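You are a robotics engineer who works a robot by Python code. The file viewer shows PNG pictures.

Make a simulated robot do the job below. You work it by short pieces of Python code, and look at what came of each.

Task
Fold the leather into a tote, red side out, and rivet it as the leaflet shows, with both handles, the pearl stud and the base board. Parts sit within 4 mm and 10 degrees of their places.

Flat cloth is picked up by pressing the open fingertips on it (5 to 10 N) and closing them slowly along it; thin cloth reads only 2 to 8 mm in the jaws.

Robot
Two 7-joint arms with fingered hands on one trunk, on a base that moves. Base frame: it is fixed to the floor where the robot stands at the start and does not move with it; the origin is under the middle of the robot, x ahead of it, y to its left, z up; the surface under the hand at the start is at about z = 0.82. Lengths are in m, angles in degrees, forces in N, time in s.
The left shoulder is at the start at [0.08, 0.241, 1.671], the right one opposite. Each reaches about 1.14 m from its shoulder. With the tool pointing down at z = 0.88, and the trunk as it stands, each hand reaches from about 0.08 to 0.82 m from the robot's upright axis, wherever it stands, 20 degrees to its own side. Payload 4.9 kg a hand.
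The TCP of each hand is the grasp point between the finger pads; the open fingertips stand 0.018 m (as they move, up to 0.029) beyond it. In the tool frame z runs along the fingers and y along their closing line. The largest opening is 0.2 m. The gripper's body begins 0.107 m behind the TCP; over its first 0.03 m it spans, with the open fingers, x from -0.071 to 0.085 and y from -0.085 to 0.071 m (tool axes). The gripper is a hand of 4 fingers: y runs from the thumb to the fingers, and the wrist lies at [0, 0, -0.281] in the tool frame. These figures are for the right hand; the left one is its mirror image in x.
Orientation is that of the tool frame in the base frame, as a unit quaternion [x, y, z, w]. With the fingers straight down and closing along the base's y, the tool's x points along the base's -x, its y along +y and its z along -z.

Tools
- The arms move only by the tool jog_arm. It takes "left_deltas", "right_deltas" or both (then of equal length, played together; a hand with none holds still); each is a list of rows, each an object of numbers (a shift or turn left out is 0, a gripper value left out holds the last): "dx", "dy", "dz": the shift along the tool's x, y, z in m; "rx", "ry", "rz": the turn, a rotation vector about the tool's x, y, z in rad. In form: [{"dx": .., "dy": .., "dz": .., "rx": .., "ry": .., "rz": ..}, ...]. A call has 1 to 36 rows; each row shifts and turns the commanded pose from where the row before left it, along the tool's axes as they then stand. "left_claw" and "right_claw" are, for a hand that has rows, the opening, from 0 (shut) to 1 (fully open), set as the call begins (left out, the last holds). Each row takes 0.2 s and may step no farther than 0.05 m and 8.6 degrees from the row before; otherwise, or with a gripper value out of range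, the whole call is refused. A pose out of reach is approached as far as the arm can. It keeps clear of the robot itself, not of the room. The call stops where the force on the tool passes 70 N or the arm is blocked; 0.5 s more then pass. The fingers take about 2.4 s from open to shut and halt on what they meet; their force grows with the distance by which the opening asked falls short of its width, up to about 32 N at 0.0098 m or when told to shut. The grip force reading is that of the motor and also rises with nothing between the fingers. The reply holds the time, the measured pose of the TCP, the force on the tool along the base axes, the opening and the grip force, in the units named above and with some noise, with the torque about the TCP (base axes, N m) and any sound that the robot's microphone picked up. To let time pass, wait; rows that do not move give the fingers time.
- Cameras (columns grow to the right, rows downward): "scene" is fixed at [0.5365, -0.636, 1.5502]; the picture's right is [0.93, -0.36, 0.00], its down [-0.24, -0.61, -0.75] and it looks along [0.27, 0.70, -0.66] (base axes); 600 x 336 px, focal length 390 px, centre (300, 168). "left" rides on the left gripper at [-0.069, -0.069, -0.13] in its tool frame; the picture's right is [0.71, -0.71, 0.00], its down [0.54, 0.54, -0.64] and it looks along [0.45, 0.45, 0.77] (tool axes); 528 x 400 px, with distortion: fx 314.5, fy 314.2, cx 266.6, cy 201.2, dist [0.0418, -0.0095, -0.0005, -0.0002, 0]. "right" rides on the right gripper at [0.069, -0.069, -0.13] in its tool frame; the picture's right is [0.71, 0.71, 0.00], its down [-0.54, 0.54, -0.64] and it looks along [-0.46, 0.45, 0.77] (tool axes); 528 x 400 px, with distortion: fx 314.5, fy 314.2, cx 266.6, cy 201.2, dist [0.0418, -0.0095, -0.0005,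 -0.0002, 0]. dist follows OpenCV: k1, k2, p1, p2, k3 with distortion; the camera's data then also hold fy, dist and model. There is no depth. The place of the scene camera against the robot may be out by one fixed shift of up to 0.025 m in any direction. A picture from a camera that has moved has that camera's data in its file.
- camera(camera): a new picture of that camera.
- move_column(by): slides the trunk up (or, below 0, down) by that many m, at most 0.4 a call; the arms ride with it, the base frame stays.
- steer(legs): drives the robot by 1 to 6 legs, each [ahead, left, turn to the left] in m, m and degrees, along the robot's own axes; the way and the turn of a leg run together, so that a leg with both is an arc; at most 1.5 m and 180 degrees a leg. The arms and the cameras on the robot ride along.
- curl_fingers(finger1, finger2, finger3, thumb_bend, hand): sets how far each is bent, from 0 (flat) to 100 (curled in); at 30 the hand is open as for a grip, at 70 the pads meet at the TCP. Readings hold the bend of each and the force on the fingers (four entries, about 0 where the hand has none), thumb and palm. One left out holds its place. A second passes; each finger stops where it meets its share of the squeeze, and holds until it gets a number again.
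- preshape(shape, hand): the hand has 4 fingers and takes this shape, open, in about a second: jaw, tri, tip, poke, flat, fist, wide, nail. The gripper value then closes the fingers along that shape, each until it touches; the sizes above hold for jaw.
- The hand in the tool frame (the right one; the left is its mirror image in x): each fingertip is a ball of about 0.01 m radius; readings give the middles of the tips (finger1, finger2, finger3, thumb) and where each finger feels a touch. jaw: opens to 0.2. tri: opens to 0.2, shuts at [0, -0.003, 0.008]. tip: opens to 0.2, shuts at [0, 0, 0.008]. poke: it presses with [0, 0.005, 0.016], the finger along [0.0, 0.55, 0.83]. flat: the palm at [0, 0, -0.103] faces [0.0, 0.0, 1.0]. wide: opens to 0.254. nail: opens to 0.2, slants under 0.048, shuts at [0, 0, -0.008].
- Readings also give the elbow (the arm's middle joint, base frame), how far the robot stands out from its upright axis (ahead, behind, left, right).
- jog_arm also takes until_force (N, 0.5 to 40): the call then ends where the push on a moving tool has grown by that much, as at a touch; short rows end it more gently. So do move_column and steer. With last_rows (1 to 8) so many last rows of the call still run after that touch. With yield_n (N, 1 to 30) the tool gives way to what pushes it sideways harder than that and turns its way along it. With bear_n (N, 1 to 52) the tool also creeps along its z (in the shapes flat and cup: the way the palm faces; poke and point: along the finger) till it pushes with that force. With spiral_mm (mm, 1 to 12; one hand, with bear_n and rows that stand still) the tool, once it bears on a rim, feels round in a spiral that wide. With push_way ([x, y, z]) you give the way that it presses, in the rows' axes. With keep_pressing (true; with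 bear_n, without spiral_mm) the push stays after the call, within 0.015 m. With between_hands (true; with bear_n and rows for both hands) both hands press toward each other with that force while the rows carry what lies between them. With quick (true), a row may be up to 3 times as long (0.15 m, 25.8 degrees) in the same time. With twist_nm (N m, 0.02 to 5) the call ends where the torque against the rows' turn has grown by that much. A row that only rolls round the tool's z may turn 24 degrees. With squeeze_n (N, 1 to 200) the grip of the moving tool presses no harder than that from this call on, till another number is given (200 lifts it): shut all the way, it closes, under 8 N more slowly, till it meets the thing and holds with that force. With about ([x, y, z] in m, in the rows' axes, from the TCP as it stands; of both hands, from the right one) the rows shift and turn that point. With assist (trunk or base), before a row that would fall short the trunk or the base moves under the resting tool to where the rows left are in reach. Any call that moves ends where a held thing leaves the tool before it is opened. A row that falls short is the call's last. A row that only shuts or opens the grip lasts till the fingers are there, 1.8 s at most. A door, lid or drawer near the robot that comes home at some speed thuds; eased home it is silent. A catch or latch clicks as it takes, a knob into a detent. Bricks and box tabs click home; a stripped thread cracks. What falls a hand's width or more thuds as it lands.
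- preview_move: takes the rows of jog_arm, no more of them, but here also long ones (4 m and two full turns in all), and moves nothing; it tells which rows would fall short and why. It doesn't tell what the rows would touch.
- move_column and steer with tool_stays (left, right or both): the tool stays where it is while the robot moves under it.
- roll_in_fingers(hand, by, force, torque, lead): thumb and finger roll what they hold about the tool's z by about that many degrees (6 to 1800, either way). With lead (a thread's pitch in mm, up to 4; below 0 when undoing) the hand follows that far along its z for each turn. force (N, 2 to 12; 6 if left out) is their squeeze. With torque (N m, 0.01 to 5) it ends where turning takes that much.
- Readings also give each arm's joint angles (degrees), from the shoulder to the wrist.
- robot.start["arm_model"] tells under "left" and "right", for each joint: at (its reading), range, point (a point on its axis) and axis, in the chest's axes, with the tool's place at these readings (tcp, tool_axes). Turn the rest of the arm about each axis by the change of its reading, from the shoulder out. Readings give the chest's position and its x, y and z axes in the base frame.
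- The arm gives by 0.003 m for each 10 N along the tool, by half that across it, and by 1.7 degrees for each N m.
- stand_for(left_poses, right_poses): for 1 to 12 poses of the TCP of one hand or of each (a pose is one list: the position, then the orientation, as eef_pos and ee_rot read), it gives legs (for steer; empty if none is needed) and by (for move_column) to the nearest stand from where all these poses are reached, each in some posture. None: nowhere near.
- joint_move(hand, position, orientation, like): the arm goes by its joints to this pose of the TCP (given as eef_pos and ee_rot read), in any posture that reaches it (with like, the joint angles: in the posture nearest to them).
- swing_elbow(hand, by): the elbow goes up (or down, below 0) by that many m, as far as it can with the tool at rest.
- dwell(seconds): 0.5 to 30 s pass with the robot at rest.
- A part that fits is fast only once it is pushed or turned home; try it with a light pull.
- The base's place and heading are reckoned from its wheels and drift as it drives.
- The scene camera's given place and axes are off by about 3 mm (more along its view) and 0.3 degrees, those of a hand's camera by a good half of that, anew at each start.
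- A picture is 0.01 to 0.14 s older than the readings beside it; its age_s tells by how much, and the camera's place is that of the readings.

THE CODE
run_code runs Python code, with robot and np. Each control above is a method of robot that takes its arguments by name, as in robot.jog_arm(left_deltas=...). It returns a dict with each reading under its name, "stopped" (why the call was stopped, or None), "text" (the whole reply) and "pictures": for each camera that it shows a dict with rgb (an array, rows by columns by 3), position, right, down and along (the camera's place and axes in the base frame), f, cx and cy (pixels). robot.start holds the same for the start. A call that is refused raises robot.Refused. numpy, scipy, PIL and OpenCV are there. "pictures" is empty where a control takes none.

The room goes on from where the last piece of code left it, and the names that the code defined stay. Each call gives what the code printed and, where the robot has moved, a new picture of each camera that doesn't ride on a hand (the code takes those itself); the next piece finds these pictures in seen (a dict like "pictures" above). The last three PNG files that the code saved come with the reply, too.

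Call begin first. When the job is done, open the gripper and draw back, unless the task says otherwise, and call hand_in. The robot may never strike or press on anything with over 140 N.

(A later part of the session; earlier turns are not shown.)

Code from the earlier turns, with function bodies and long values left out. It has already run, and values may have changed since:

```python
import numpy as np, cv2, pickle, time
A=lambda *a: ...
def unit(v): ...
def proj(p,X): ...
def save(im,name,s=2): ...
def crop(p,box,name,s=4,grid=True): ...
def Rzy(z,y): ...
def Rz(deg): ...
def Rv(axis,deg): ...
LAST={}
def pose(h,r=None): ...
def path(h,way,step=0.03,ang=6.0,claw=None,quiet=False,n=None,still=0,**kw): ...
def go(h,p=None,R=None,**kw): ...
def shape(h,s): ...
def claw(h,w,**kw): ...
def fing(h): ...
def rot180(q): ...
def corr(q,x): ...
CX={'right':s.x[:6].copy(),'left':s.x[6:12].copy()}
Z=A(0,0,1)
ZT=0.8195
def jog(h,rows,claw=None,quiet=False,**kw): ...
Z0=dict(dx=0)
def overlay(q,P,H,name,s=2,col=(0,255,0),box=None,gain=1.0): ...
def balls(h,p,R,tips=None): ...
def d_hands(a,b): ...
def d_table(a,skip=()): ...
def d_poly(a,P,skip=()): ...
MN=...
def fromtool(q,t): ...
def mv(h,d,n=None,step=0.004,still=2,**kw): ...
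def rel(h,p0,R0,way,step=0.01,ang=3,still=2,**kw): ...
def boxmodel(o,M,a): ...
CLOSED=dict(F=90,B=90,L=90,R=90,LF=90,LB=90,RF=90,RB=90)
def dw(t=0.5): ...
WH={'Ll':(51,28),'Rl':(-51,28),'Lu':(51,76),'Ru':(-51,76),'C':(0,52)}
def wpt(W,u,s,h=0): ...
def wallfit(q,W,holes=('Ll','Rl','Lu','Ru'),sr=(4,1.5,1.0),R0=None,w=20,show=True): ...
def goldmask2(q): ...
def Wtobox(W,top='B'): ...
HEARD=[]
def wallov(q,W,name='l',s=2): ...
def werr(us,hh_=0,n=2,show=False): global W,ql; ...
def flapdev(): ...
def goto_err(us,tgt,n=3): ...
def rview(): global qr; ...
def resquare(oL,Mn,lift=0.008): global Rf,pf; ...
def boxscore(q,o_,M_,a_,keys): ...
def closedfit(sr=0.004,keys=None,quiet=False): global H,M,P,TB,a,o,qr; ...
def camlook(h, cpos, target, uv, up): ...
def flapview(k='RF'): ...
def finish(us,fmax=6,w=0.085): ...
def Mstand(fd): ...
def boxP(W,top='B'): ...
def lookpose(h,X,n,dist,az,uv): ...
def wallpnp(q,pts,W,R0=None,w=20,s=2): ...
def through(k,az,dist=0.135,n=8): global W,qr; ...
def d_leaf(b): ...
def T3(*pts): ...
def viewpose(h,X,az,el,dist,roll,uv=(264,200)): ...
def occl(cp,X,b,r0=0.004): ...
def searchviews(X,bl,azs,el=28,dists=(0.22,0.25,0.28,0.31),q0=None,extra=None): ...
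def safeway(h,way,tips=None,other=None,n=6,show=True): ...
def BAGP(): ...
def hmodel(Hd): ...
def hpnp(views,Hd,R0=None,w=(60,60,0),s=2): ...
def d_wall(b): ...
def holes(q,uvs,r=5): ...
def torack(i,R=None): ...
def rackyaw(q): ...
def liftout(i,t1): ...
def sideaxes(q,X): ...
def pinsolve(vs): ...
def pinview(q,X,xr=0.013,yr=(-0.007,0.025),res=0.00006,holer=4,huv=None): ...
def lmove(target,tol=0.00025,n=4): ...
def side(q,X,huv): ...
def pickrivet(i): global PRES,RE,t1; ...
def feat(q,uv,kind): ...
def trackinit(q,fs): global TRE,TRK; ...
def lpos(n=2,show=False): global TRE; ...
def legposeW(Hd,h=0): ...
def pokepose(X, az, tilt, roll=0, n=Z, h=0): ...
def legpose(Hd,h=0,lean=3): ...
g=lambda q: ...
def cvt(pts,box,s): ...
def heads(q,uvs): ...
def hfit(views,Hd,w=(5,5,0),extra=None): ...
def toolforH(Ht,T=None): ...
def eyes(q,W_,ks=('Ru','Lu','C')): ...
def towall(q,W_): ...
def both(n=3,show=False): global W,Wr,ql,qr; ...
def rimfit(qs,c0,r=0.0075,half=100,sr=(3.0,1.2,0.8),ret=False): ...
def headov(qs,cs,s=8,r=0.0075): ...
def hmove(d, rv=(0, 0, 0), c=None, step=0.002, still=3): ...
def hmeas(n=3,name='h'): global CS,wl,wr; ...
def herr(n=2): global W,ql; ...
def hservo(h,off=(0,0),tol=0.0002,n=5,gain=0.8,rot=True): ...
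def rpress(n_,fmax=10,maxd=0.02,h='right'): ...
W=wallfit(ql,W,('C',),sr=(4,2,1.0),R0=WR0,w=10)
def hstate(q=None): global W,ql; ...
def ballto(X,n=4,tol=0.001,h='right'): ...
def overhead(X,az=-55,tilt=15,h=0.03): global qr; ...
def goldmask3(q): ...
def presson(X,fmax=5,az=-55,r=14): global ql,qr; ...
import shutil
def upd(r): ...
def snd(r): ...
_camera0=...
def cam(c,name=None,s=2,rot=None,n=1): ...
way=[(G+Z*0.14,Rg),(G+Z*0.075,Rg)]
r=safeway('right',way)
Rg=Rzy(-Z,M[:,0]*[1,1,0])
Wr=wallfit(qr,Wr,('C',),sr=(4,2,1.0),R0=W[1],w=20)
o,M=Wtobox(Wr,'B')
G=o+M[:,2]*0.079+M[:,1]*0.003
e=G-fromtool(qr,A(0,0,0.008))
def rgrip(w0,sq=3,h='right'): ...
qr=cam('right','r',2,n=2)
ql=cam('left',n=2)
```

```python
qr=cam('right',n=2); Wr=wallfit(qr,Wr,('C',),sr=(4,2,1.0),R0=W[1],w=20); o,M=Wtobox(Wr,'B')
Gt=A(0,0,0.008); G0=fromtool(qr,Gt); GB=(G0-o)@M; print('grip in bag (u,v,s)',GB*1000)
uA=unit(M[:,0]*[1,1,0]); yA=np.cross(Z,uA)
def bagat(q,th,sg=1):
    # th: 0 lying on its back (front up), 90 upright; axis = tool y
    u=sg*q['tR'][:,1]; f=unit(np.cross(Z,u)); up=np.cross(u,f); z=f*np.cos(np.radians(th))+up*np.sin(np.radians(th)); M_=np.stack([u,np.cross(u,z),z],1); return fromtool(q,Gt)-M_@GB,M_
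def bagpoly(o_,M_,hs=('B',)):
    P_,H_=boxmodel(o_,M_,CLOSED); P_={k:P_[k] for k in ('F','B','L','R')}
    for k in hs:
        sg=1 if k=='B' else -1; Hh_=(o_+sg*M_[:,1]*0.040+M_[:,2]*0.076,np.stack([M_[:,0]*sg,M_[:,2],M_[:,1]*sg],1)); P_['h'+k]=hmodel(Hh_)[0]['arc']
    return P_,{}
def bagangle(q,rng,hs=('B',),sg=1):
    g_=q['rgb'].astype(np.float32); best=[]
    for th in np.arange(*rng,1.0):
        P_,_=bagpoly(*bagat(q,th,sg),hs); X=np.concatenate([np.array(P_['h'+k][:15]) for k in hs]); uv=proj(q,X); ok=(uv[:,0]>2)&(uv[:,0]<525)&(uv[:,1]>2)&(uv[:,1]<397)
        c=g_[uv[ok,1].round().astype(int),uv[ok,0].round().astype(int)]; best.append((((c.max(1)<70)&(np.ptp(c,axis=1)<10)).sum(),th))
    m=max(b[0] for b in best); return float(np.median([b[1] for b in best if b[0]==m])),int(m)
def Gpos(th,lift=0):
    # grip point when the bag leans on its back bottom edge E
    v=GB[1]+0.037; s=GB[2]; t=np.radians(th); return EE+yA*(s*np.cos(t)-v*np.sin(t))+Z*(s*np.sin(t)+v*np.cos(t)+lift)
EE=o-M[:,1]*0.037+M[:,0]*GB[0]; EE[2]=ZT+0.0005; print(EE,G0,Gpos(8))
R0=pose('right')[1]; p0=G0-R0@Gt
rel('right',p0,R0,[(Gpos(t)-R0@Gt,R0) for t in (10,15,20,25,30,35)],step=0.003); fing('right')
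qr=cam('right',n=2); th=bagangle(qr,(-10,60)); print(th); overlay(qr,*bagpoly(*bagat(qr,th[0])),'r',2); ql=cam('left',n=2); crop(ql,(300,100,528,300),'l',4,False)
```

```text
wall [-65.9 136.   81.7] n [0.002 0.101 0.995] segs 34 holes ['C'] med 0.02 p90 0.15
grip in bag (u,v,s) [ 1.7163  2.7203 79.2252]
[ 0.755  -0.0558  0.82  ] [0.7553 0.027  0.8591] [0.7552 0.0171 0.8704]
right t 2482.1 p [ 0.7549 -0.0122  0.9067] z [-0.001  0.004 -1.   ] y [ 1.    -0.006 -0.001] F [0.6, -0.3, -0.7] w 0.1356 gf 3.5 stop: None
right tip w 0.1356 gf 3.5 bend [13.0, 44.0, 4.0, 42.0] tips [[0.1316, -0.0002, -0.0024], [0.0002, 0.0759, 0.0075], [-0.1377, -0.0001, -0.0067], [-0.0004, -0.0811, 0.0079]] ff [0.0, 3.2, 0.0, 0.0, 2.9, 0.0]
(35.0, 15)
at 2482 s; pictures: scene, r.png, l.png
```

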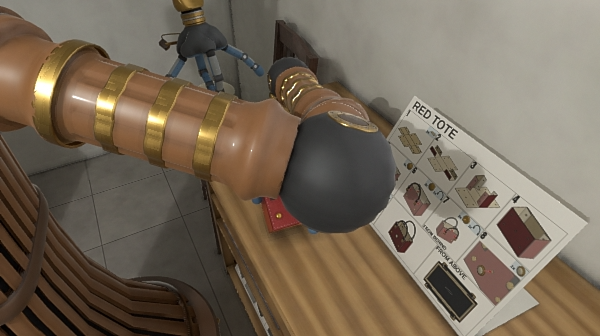

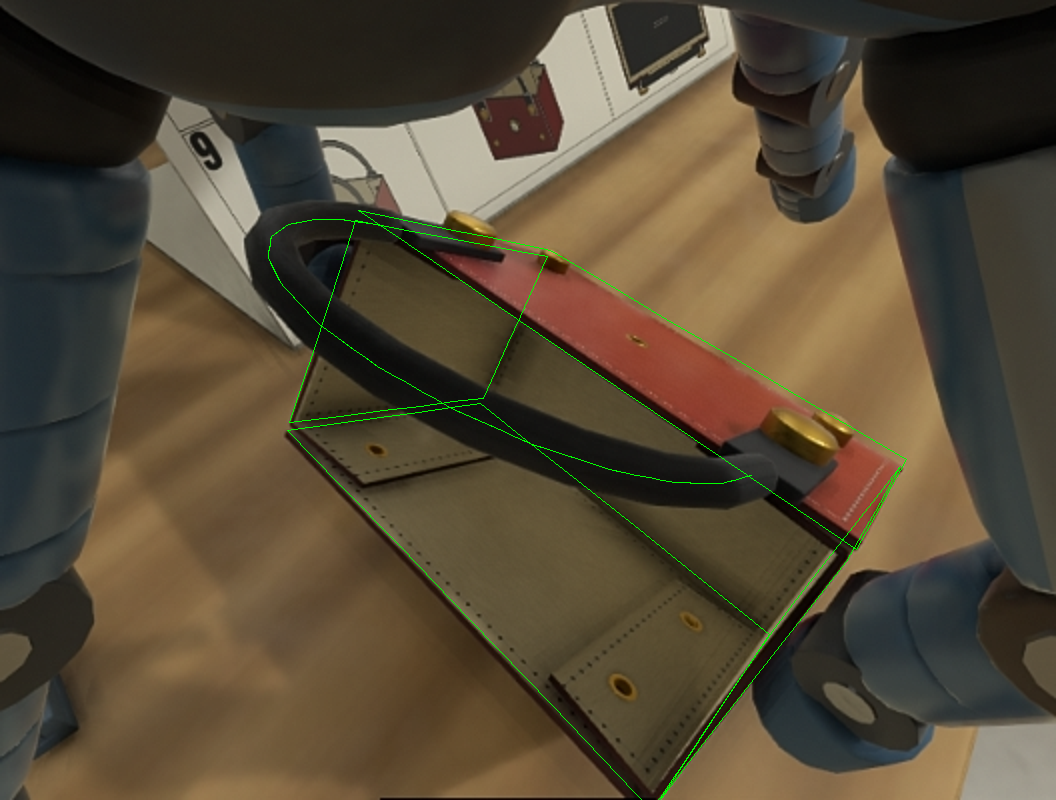

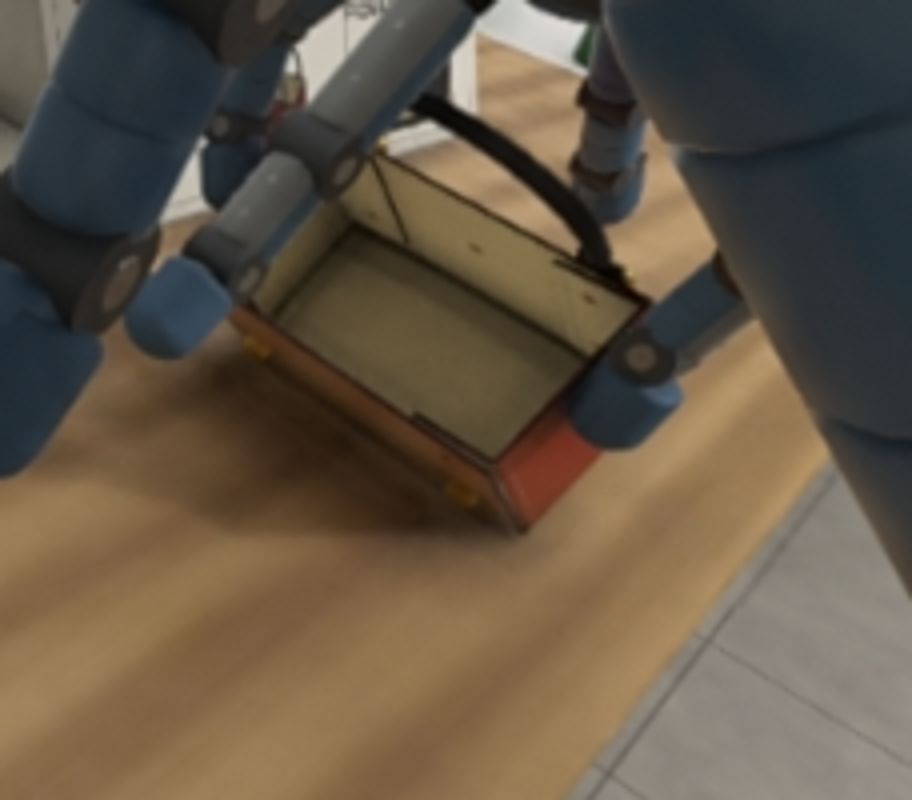

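```python
rel('right',Gpos(35)-R0@Gt,R0,[(Gpos(t)-R0@Gt,R0) for t in range(40,66,5)],step=0.003); qr=cam('right',n=2); th=bagangle(qr,(30,100)); print(th); i1=overlay(qr,*bagpoly(*bagat(qr,th[0])),None,1.4)
if th[0]>52:
    rel('right',Gpos(65)-R0@Gt,R0,[(Gpos(t)-R0@Gt,R0) for t in range(70,91,5)],step=0.003); qr=cam('right',n=2); th=bagangle(qr,(50,110)); print(th)
save(np.hstack([i1,overlay(qr,*bagpoly(*bagat(qr,th[0])),None,1.4)]),'r',1); fing('right'); ql=cam('left',n=2); crop(ql,(300,60,528,260),'l',4,False)
```

```text
right t 2486.2 p [ 0.7547 -0.0579  0.9184] z [-0.001  0.004 -1.   ] y [ 1.    -0.006 -0.001] F [-0.6, -0.1, -0.3] w 0.1355 gf 3.0 stop: None
(61.5, 14)
right t 2489.7 p [ 0.7547 -0.0932  0.9079] z [ 0.001  0.004 -1.   ] y [ 1.    -0.006  0.001] F [0.8, -1.4, 3.1] w 0.1357 gf 2.5 stop: None
(87.5, 15)
right tip w 0.1357 gf 2.5 bend [13.0, 43.0, 4.0, 43.0] tips [[0.1316, -0.0002, -0.0024], [-0.0008, 0.0762, 0.0085], [-0.1377, -0.0001, -0.0067], [-0.0001, -0.08, 0.0079]] ff [0.0, 3.4, 0.0, 0.1, 2.8, 0.1]
at 2490 s; pictures: scene, r.png, l.png
```

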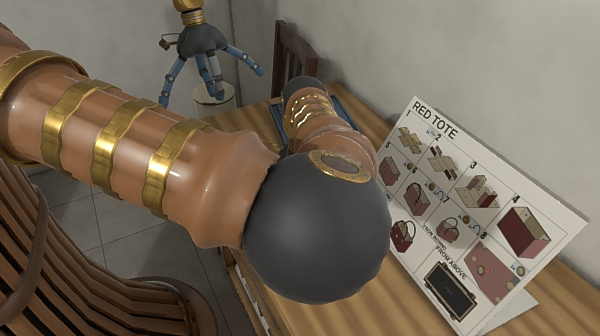

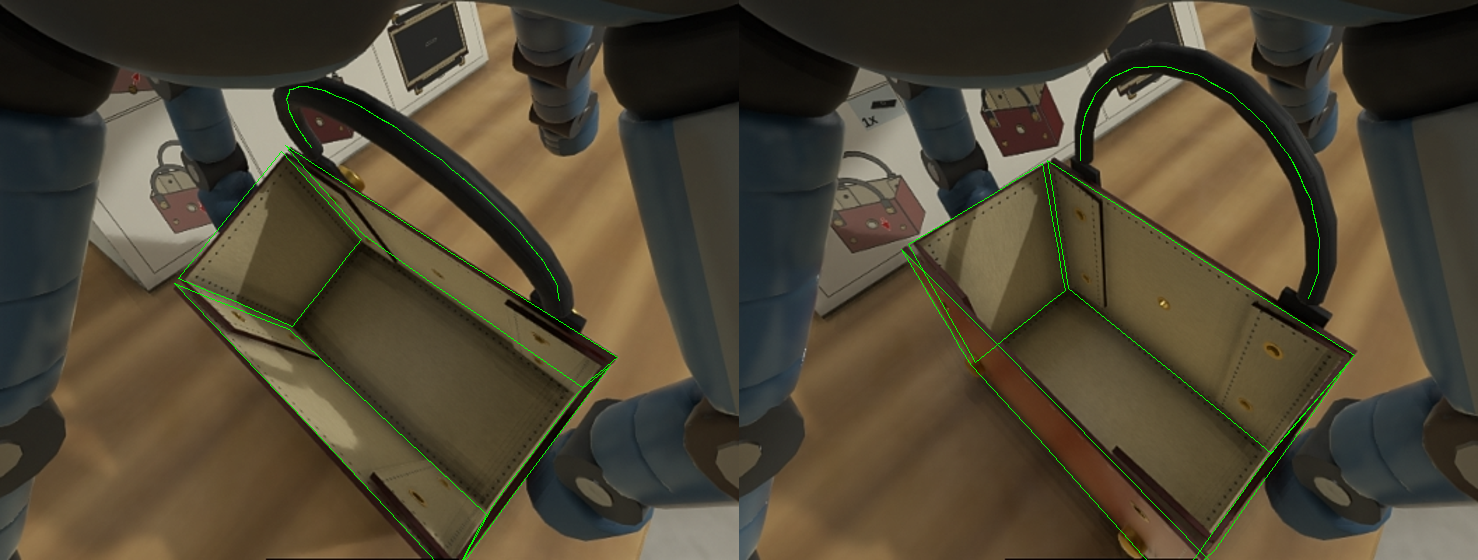

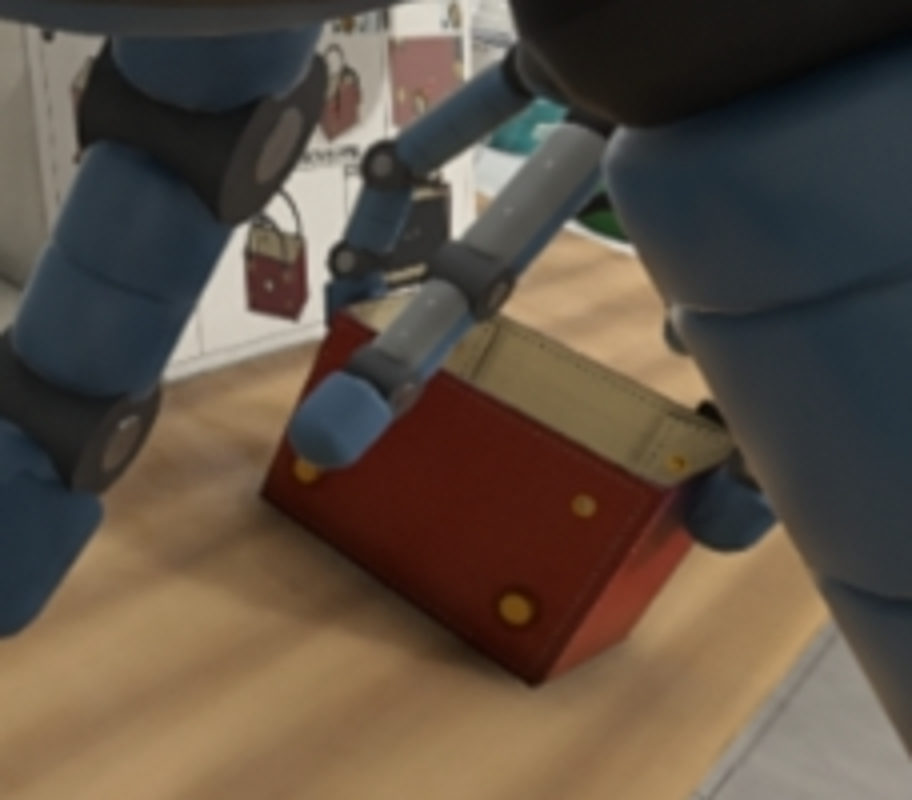

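```python
crop(qr,(220,80,460,340),'h',4,False)
mv('right',Z*0.022,step=0.003); qr=cam('right',n=2); print(bagangle(qr,(60,130))); fing('right')
p0,R0=pose('right'); pE=A(0.752,-0.088,p0[2]); way=[(p0+(pE-p0)*t,Rz(180*t)@Rg) for t in (0.25,0.5,0.75,1.0)]; r=safeway('right',way,n=3)
if r[0]<1 and r[3]>20 and r[4]>20:
    path('right',way,step=0.01,ang=4,still=4); qr=cam('right',n=2); th=bagangle(qr,(60,130)); print(th,LAST['right_joint angles']); overlay(qr,*bagpoly(*bagat(qr,th[0])),'r',2); fing('right')
```

```text
right t 2491.8 p [ 0.7539 -0.0934  0.9301] z [-0.001  0.004 -1.   ] y [ 1.    -0.006 -0.001] F [0.3, -1.2, -1.4] w 0.1358 gf 3.1 stop: None
(87.0, 15)
right tip w 0.1358 gf 3.1 bend [13.0, 43.0, 4.0, 43.0] tips [[0.1316, -0.0002, -0.0024], [0.0014, 0.076, 0.0075], [-0.1377, -0.0001, -0.0067], [-0.0001, -0.08, 0.0079]] ff [0.0, 2.9, 0.1, 0.0, 2.9, 0.1]
ik,table,bag,leaf,hands [  0.  91.  12.  76. 249.] [  38.   99. -125.  119.   80.  -55.  -98.]
right t 2503.0 p [ 0.7529 -0.0889  0.9296] z [ 0.004  0.004 -1.   ] y [-1.     0.011 -0.004] F [0.0, -0.4, -1.2] w 0.1358 gf 3.4 stop: None
(92.5, 15) [38.6, 99.5, -124.7, 120.4, 79.6, -55.1, -97.5]
right tip w 0.1358 gf 3.4 bend [13.0, 43.0, 4.0, 43.0] tips [[0.1316, -0.0002, -0.0024], [-0.0006, 0.0758, 0.0081], [-0.1377, -0.0001, -0.0067], [-0.0001, -0.08, 0.0079]] ff [0.0, 2.9, 0.1, 0.0, 3.0, 0.0]
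at 2503 s; pictures: scene, h.png, r.png
```

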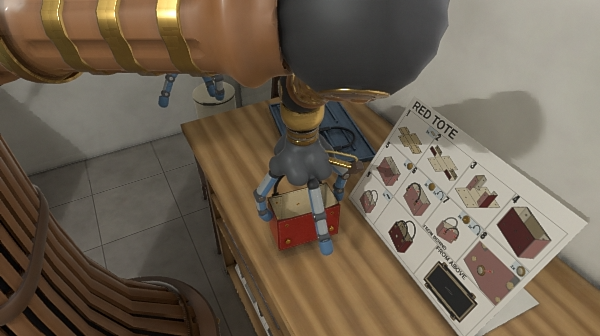

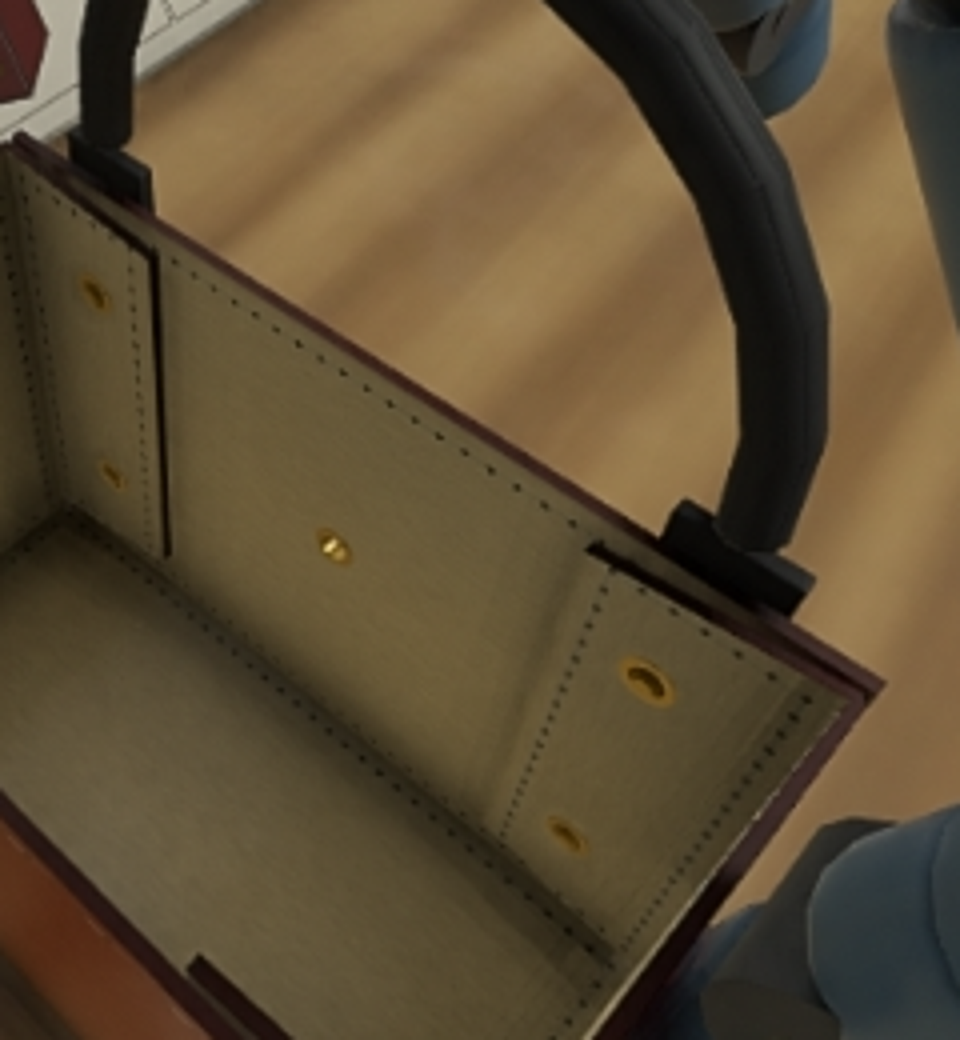

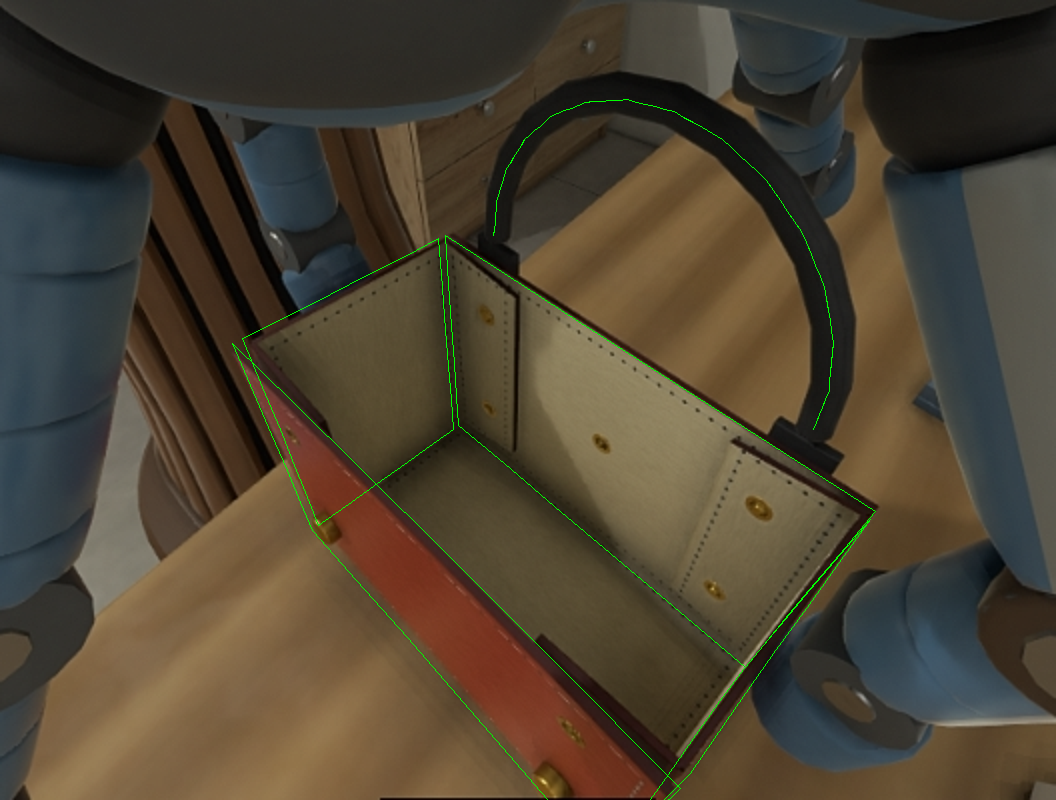

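```python
R0=pose('right')[1]; G0=fromtool(qr,Gt); yA=unit(np.cross(R0[:,1],Z)); print(yA)
def Gpos2(th,lift=0):
    v=0.036-GB[1]; s=GB[2]; t=np.radians(th); hd=max(0,0.0055*np.cos(t)-0.028*np.sin(t))
    return EE+yA*(s*np.cos(t)-v*np.sin(t))+Z*(s*np.sin(t)+v*np.cos(t)+lift+hd)
EE=G0+yA*(0.036-GB[1]); EE[2]=ZT+0.001
rel('right',G0-R0@Gt,R0,[(Gpos2(90,0.002)-R0@Gt,R0)],step=0.004)
rel('right',Gpos2(90,0.002)-R0@Gt,R0,[(Gpos2(t,-0.0003)-R0@Gt,R0) for t in range(88,57,-5)],step=0.003); qr=cam('right',n=2); th=bagangle(qr,(80,150)); print(th); overlay(qr,*bagpoly(*bagat(qr,th[0])),'r',2); fing('right'); ql=cam('left',n=2); crop(ql,(300,60,528,260),'l',4,False)
```

```text
[ 0.0113  0.9999 -0.    ]
right t 2504.7 p [ 0.7521 -0.0887  0.91  ] z [ 0.003  0.003 -1.   ] y [-1.     0.011 -0.003] F [-0.1, -0.1, -1.5] w 0.1358 gf 3.3 stop: None
right t 2509.3 p [ 0.7524 -0.0428  0.913 ] z [ 0.003  0.003 -1.   ] y [-1.     0.011 -0.003] F [-0.5, 0.7, -0.5] w 0.1358 gf 2.9 stop: None
(93.5, 15)
right tip w 0.1358 gf 2.9 bend [13.0, 43.0, 4.0, 43.0] tips [[0.1316, -0.0002, -0.0024], [-0.0006, 0.0758, 0.0081], [-0.1377, -0.0001, -0.0067], [-0.0001, -0.08, 0.0079]] ff [0.0, 3.0, 0.0, 0.0, 3.0, 0.0]
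at 2509 s; pictures: scene, r.png, l.png
```

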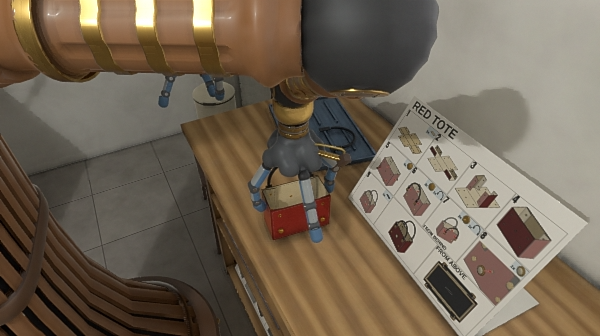

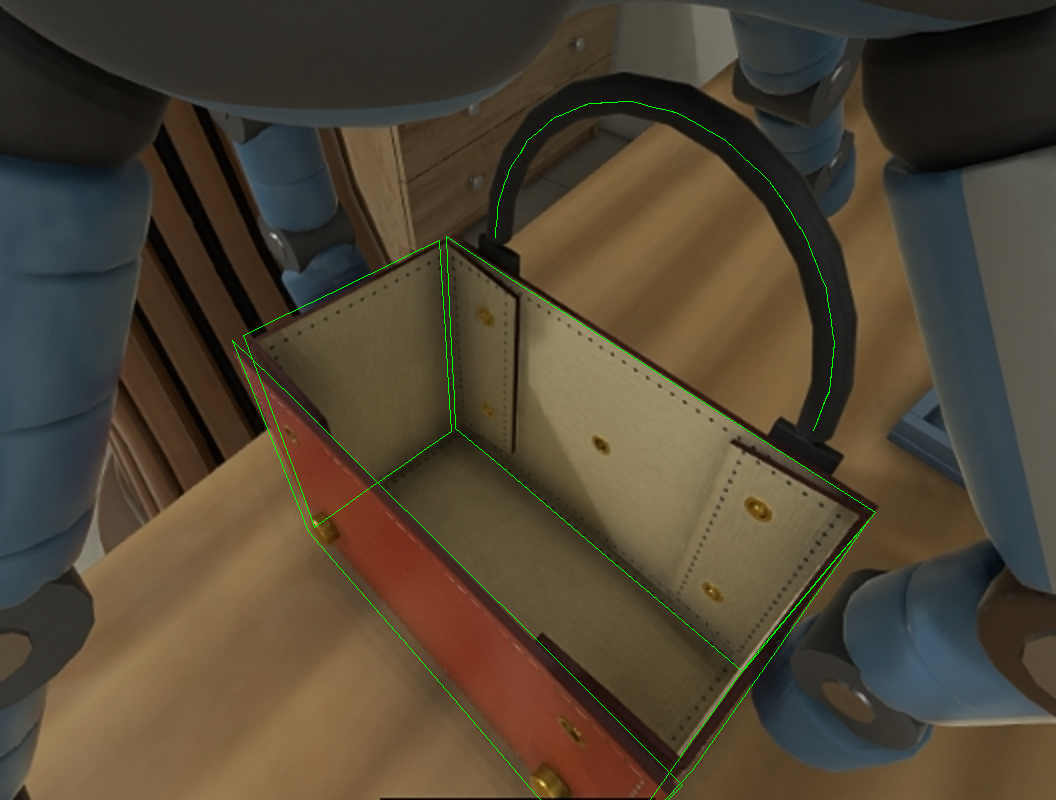

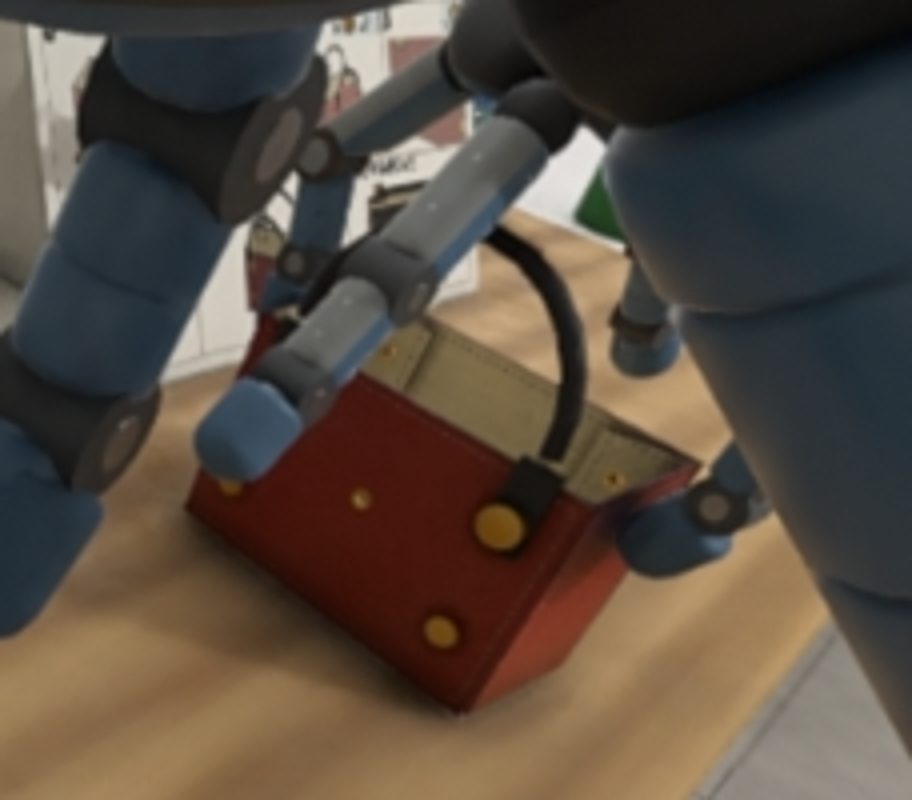

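```python
uX=unit(np.cross(Z,yA))   # rotation about this axis takes +z toward +yA
def lean(deg): return Rv(uX,deg)@R0
print(Rv(uX,30)@Z)
way=[(Gpos2(90,0.002)-R0@Gt,R0)]+[(Gpos2(90-t,-0.0005)-lean(t*1.1)@Gt,lean(t*1.1)) for t in range(0,36,5)]
r=safeway('right',way,n=1)
if r[0]<1 and r[1]>10 and r[4]>15:
    rel('right',Gpos2(58,-0.0003)-R0@Gt,R0,way,step=0.003,ang=1.5); qr=cam('right',n=2); th=bagangle(qr,(90,150)); print(th); overlay(qr,*bagpoly(*bagat(qr,th[0])),'r',2); fing('right'); ql=cam('left',n=2); crop(ql,(300,60,528,260),'l',4,False)
```

```text
[0.0057 0.5    0.866 ]
ik,table,bag,leaf,hands [  0.  -1.  -6. 106. 111.] [   4.   94. -132.   99.   90.  -86.  -86.]
at 2509 s; pictures: none, as the robot has not moved
```

```python
ln_=lambda t: min(27,t*1.3)
way=[(Gpos2(90,0.002)-R0@Gt,R0)]+[(Gpos2(90-t,-0.0005)-lean(ln_(t))@Gt,lean(ln_(t))) for t in range(0,41,4)]
r=safeway('right',way,n=1)
if r[0]<1 and r[1]>10 and r[4]>15:
    rel('right',Gpos2(58,-0.0003)-R0@Gt,R0,way,step=0.003,ang=1.5); qr=cam('right',n=2); th=bagangle(qr,(90,150)); print(th); overlay(qr,*bagpoly(*bagat(qr,th[0])),'r',2); fing('right'); ql=cam('left',n=2); crop(ql,(300,60,528,260),'l',4,False)
```

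```text
ik,table,bag,leaf,hands [  0.  22.  -7. 104. 156.] [  11.   96. -129.  105.   86.  -78.  -86.]
right t 2520.0 p [ 0.7522 -0.0272  0.9096] z [ 0.002 -0.453 -0.892] y [-1.     0.006 -0.006] F [-0.3, 0.7, 2.4] w 0.1353 gf 3.2 stop: None
(130.0, 15)
right tip w 0.1353 gf 3.2 bend [13.0, 44.0, 4.0, 43.0] tips [[0.1316, -0.0002, -0.0024], [-0.0005, 0.0752, 0.0082], [-0.1377, -0.0001, -0.0067], [-0.0002, -0.0809, 0.0083]] ff [0.1, 2.9, 0.0, 0.1, 3.6, 0.0]
at 2520 s; pictures: scene, r.png, l.png
```

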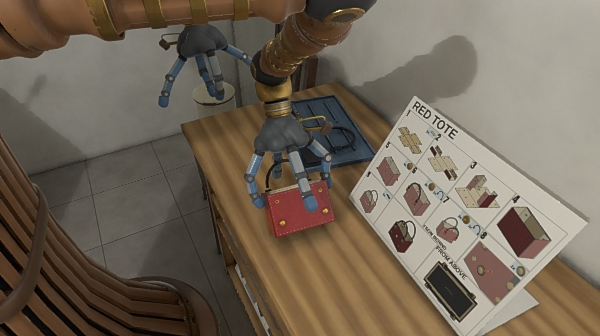

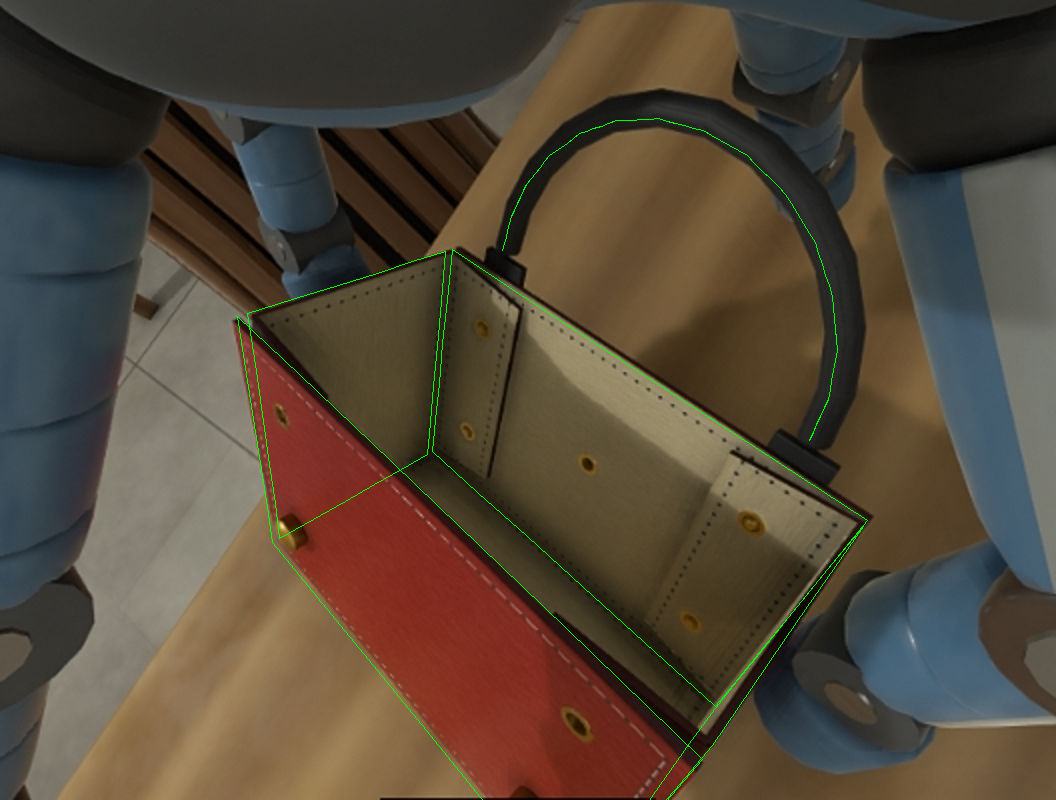

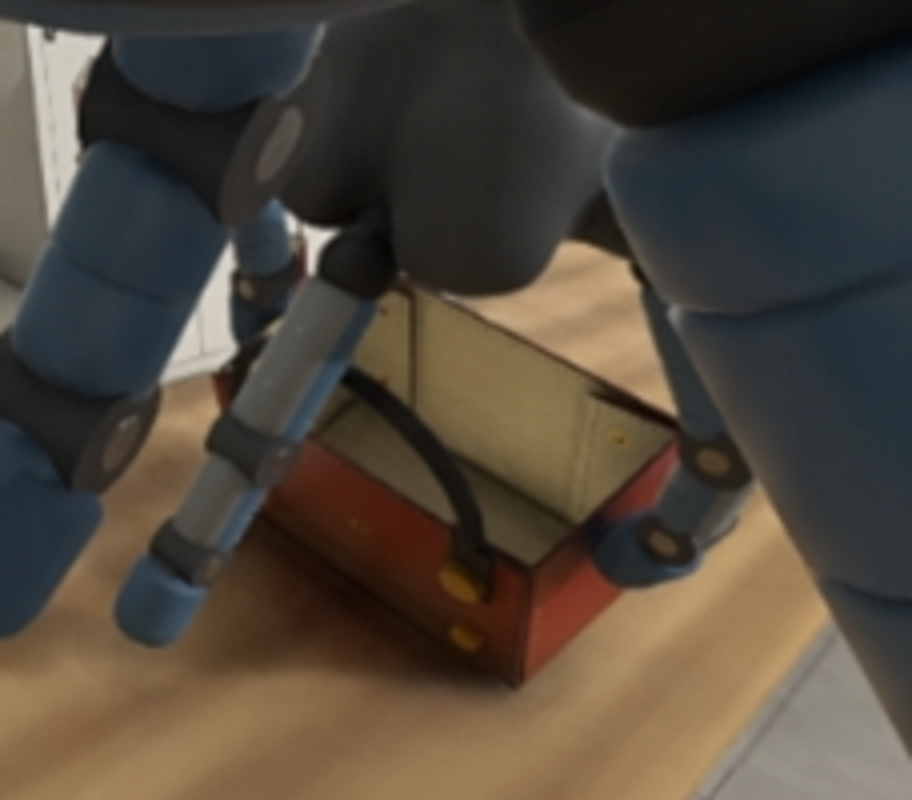

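```python
l2=lambda th: max(0,27*(th-12)/38)
way=[(Gpos2(t,-0.0003)-lean(l2(t))@Gt,lean(l2(t))) for t in (46,42,38,34,30,26,22,18,14,10,7)]
r=safeway('right',way,n=1)
if r[0]<1 and r[1]>10 and r[4]>15:
    rel('right',Gpos2(50,-0.0005)-lean(27)@Gt,lean(27),way,step=0.003,ang=1.5); qr=cam('right',n=2); th=bagangle(qr,(140,190)); print(th); overlay(qr,*bagpoly(*bagat(qr,th[0])),'r',2); fing('right'); ql=cam('left',n=2); crop(ql,(300,100,528,300),'l',4,False)
```

```text
ik,table,bag,leaf,hands [  0.  27. -10.  86. 164.] [  26.   89. -125.  110.   75.  -58.  -90.]
right t 2524.9 p [0.755  0.0195 0.8744] z [ 0.006 -0.006 -1.   ] y [-1.     0.007 -0.006] F [-0.7, -0.2, -0.6] w 0.1356 gf 3.6 stop: None
(175.0, 4)
right tip w 0.1356 gf 3.6 bend [13.0, 44.0, 4.0, 43.0] tips [[0.1316, -0.0002, -0.0024], [0.0006, 0.0755, 0.0078], [-0.1377, -0.0001, -0.0067], [-0.0002, -0.0809, 0.0083]] ff [0.0, 2.9, 0.0, 0.0, 3.0, 0.0]
at 2525 s; pictures: scene, r.png, l.png
```

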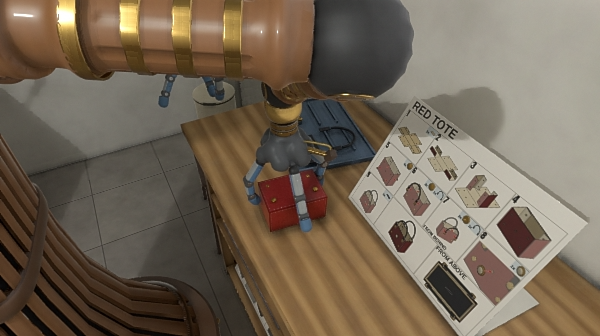

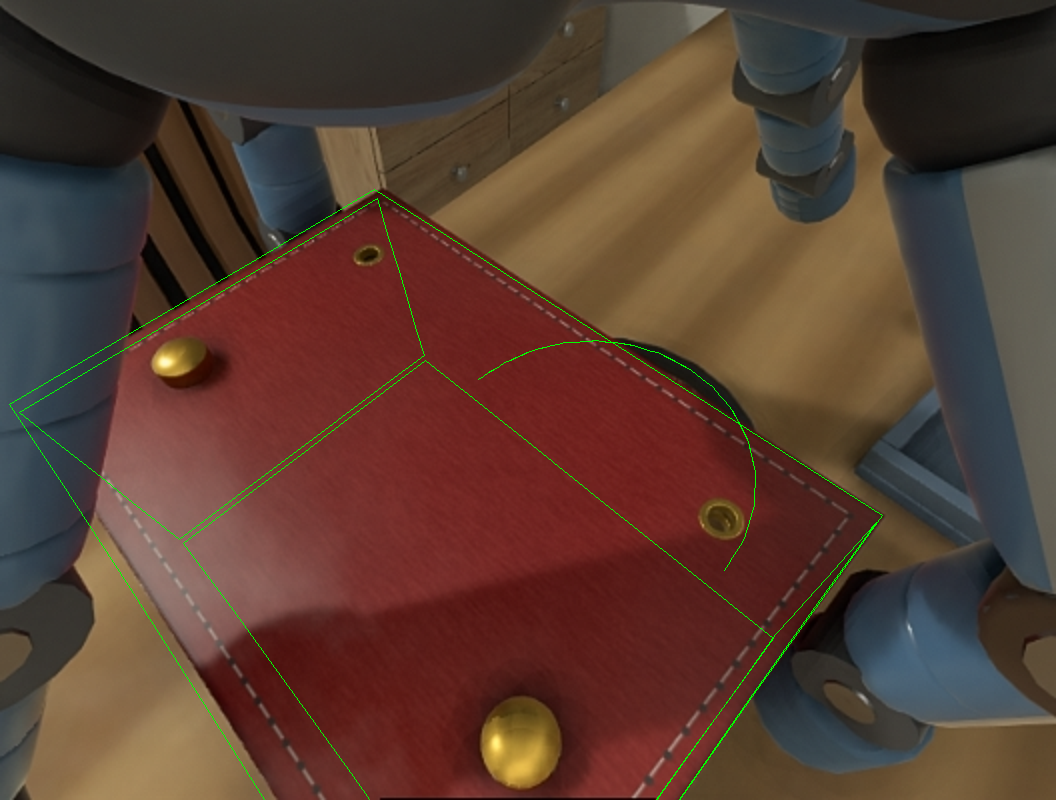

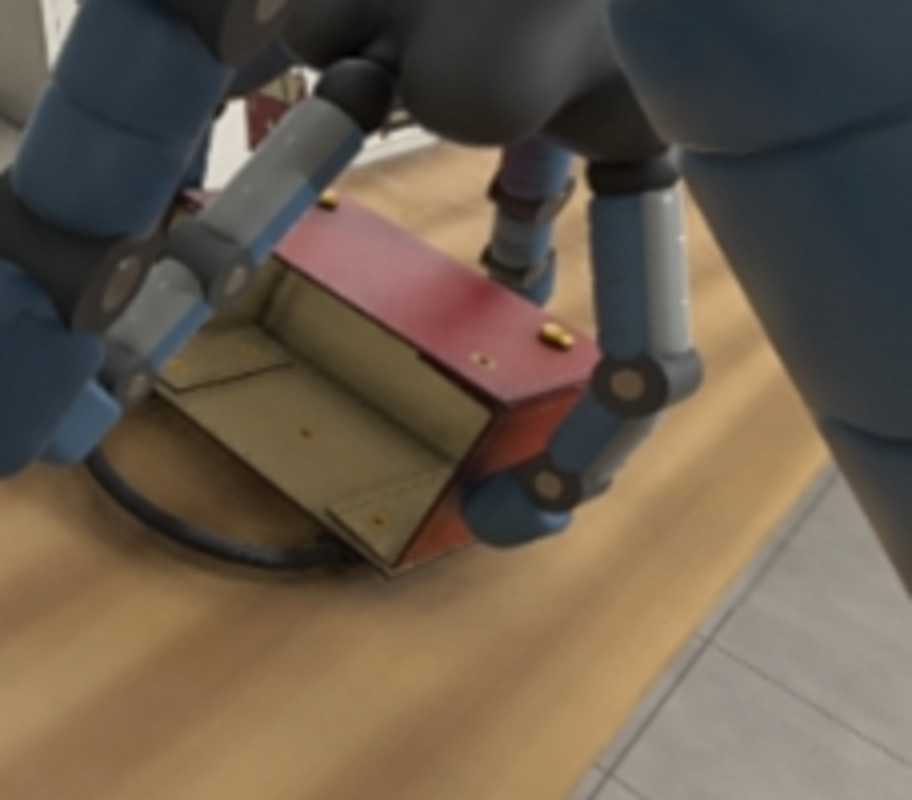

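```python
dw(1.0); Fa=A(LAST['right_ft_force'])
for i in range(6):
    mv('right',-Z*0.001,n=1,still=3,quiet=True); F=A(LAST['right_ft_force'])-Fa; print(i,np.round(F,1))
    if F[2]>1.8: break
jog('right',[Z0]*5,claw=0.82,squeeze_n=200,quiet=True); fing('right')
mv('right',Z*0.075,step=0.008,quiet=True); qr=cam('right',n=3)
TOP='F'; WR0=Rv(A(1,0,0),2.5); HOL=('Lu','Ru'); W=(A(0.753,-0.061,ZT+0.078),WR0.copy()); wallov(qr,W,'r')
```

```text
0 [ 1.  -1.8  0.8]
1 [-0.4 -0.4  2.3]
right tip w 0.164 gf 0.1 bend [0.0, 37.0, 0.0, 37.0] tips [[0.1463, -0.0001, -0.0127], [-0.0001, 0.0922, 0.0084], [-0.146, 0.0002, -0.0128], [0.0001, -0.0909, 0.0075]] ff [0.0, 0.0, 0.1, 0.1, 0.0, 0.0]
at 2533 s; pictures: scene, r.png
```

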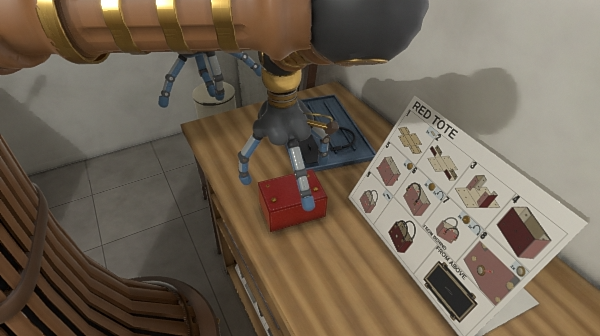

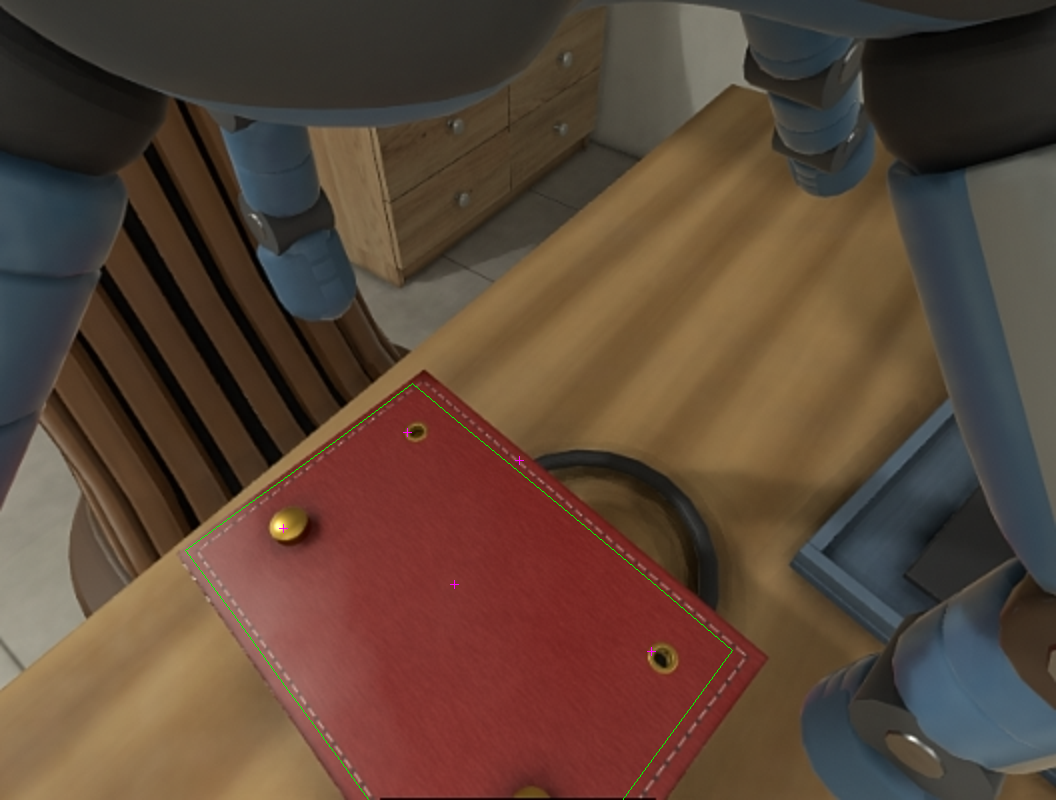

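```python
W=wallpnp(qr,{'Lu':(663,658),'Ru':(416,431),(-66,4):(198,552),(-66,91):(422,381),(66,91):(747,656)},W,WR0,w=20); W=wallfit(qr,W,HOL,sr=(2,1.0),R0=WR0,w=10); WR0=W[1].copy()
mv('right',Z*0.06,step=0.02,quiet=True); shape('right','wide'); p0,R0=pose('right')
path('right',[(A(0.74,-0.02,1.02),Rz(-60)@R0),(A(0.74,-0.02,1.02),Rz(-120)@R0)],step=0.02,ang=7); print(LAST['right_joint angles'])
for k,az in (('Ru',150),('Lu',30)):
    p_,R_=lookpose('right',wpt(W,*WH[k]),W[1][:,2],0.135,az,(264,330)); b=balls('right',p_,R_); o,M=Wtobox(W,'F'); print(d_table(b),d_poly(b,BAGP()),d_leaf(b),d_hands(b,balls('left',*pose('left'))),round(1000*min(np.linalg.norm(b[0][:,None,:3]-np.array(bagpoly(o,M)[0]['hB'])[None],axis=2).min(1)-b[0][:,3]-0.004)))
```

```text
res [ 0.1 -0.5  0.2  0.2 -0.3  0.   0.1  0.  -0.1  0.3]
wall [-77.6 135.9  77.2] n [-0.009 -0.087  0.996] segs 38 holes ['Lu', 'Ru'] med 0.07 p90 0.19
right t 2539.2 p [ 0.7389 -0.0213  1.0176] z [-0.016 -0.004 -1.   ] y [ 0.511  0.859 -0.011] F [-0.3, 0.6, 0.2] w 0.2534 gf 0.0 stop: None
[36.5, 97.4, -111.0, 123.0, 85.5, -68.6, 26.2]
(19, 'f3.tip') (36, 'f2.1', 'F') 52 (181, 'f1.tip', 'f2.1') 73
(21, 'f2.tip') (34, 'f3.1', 'F') 68 (213, 'th.tip', 'f2.1') 73
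at 2539 s; pictures: scene
```

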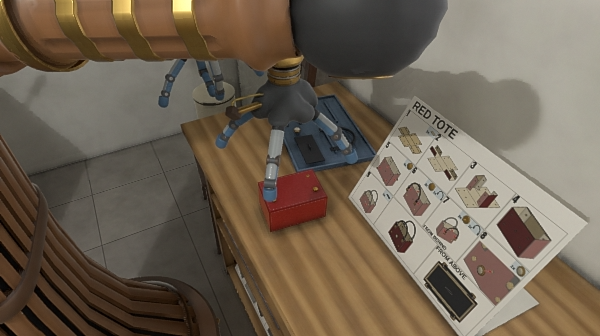

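```python
im1=through('Ru',150,0.146); im2=through('Lu',30,0.146); save(np.hstack([im1,im2]),'h',1); mv('right',Z*0.11,step=0.02,quiet=True); print(LAST['right_joint angles'])
```

```text
wall [-77.7 137.8  77.3] n [ 0.008 -0.078  0.997] segs 48 holes ['Lu', 'Ru'] med 0.07 p90 0.17
right t 2546.2 p [ 0.7572 -0.0099  0.893 ] z [-0.25   0.232 -0.94 ] y [ 0.937  0.301 -0.175] F [-0.1, -0.1, 0.6] w 0.2534 gf 0.1 stop: None
wall [-75.9 137.1  76.5] n [ 0.004 -0.078  0.997] segs 48 holes ['Lu', 'Ru'] med 0.07 p90 0.13
view slope u,s [ 0.0224 -0.0263] 0.13947975250714734
wall [-77.6 137.2  77.8] n [-0.009 -0.083  0.997] segs 48 holes ['Lu', 'Ru'] med 0.07 p90 0.13
right t 2556.4 p [ 0.7628 -0.0107  0.8916] z [ 0.266  0.223 -0.938] y [-0.223 -0.932 -0.285] F [0.8, -0.8, -0.2] w 0.2534 gf 0.0 stop: None
wall [-77.1 137.7  76.9] n [-0.004 -0.08   0.997] segs 42 holes ['Lu', 'Ru'] med 0.05 p90 0.11
view slope u,s [-0.0048  0.0006] 0.14008524771751416
[55.1, 36.3, -83.9, 132.2, 39.7, -106.5, 161.1]
at 2558 s; pictures: scene, h.png
```

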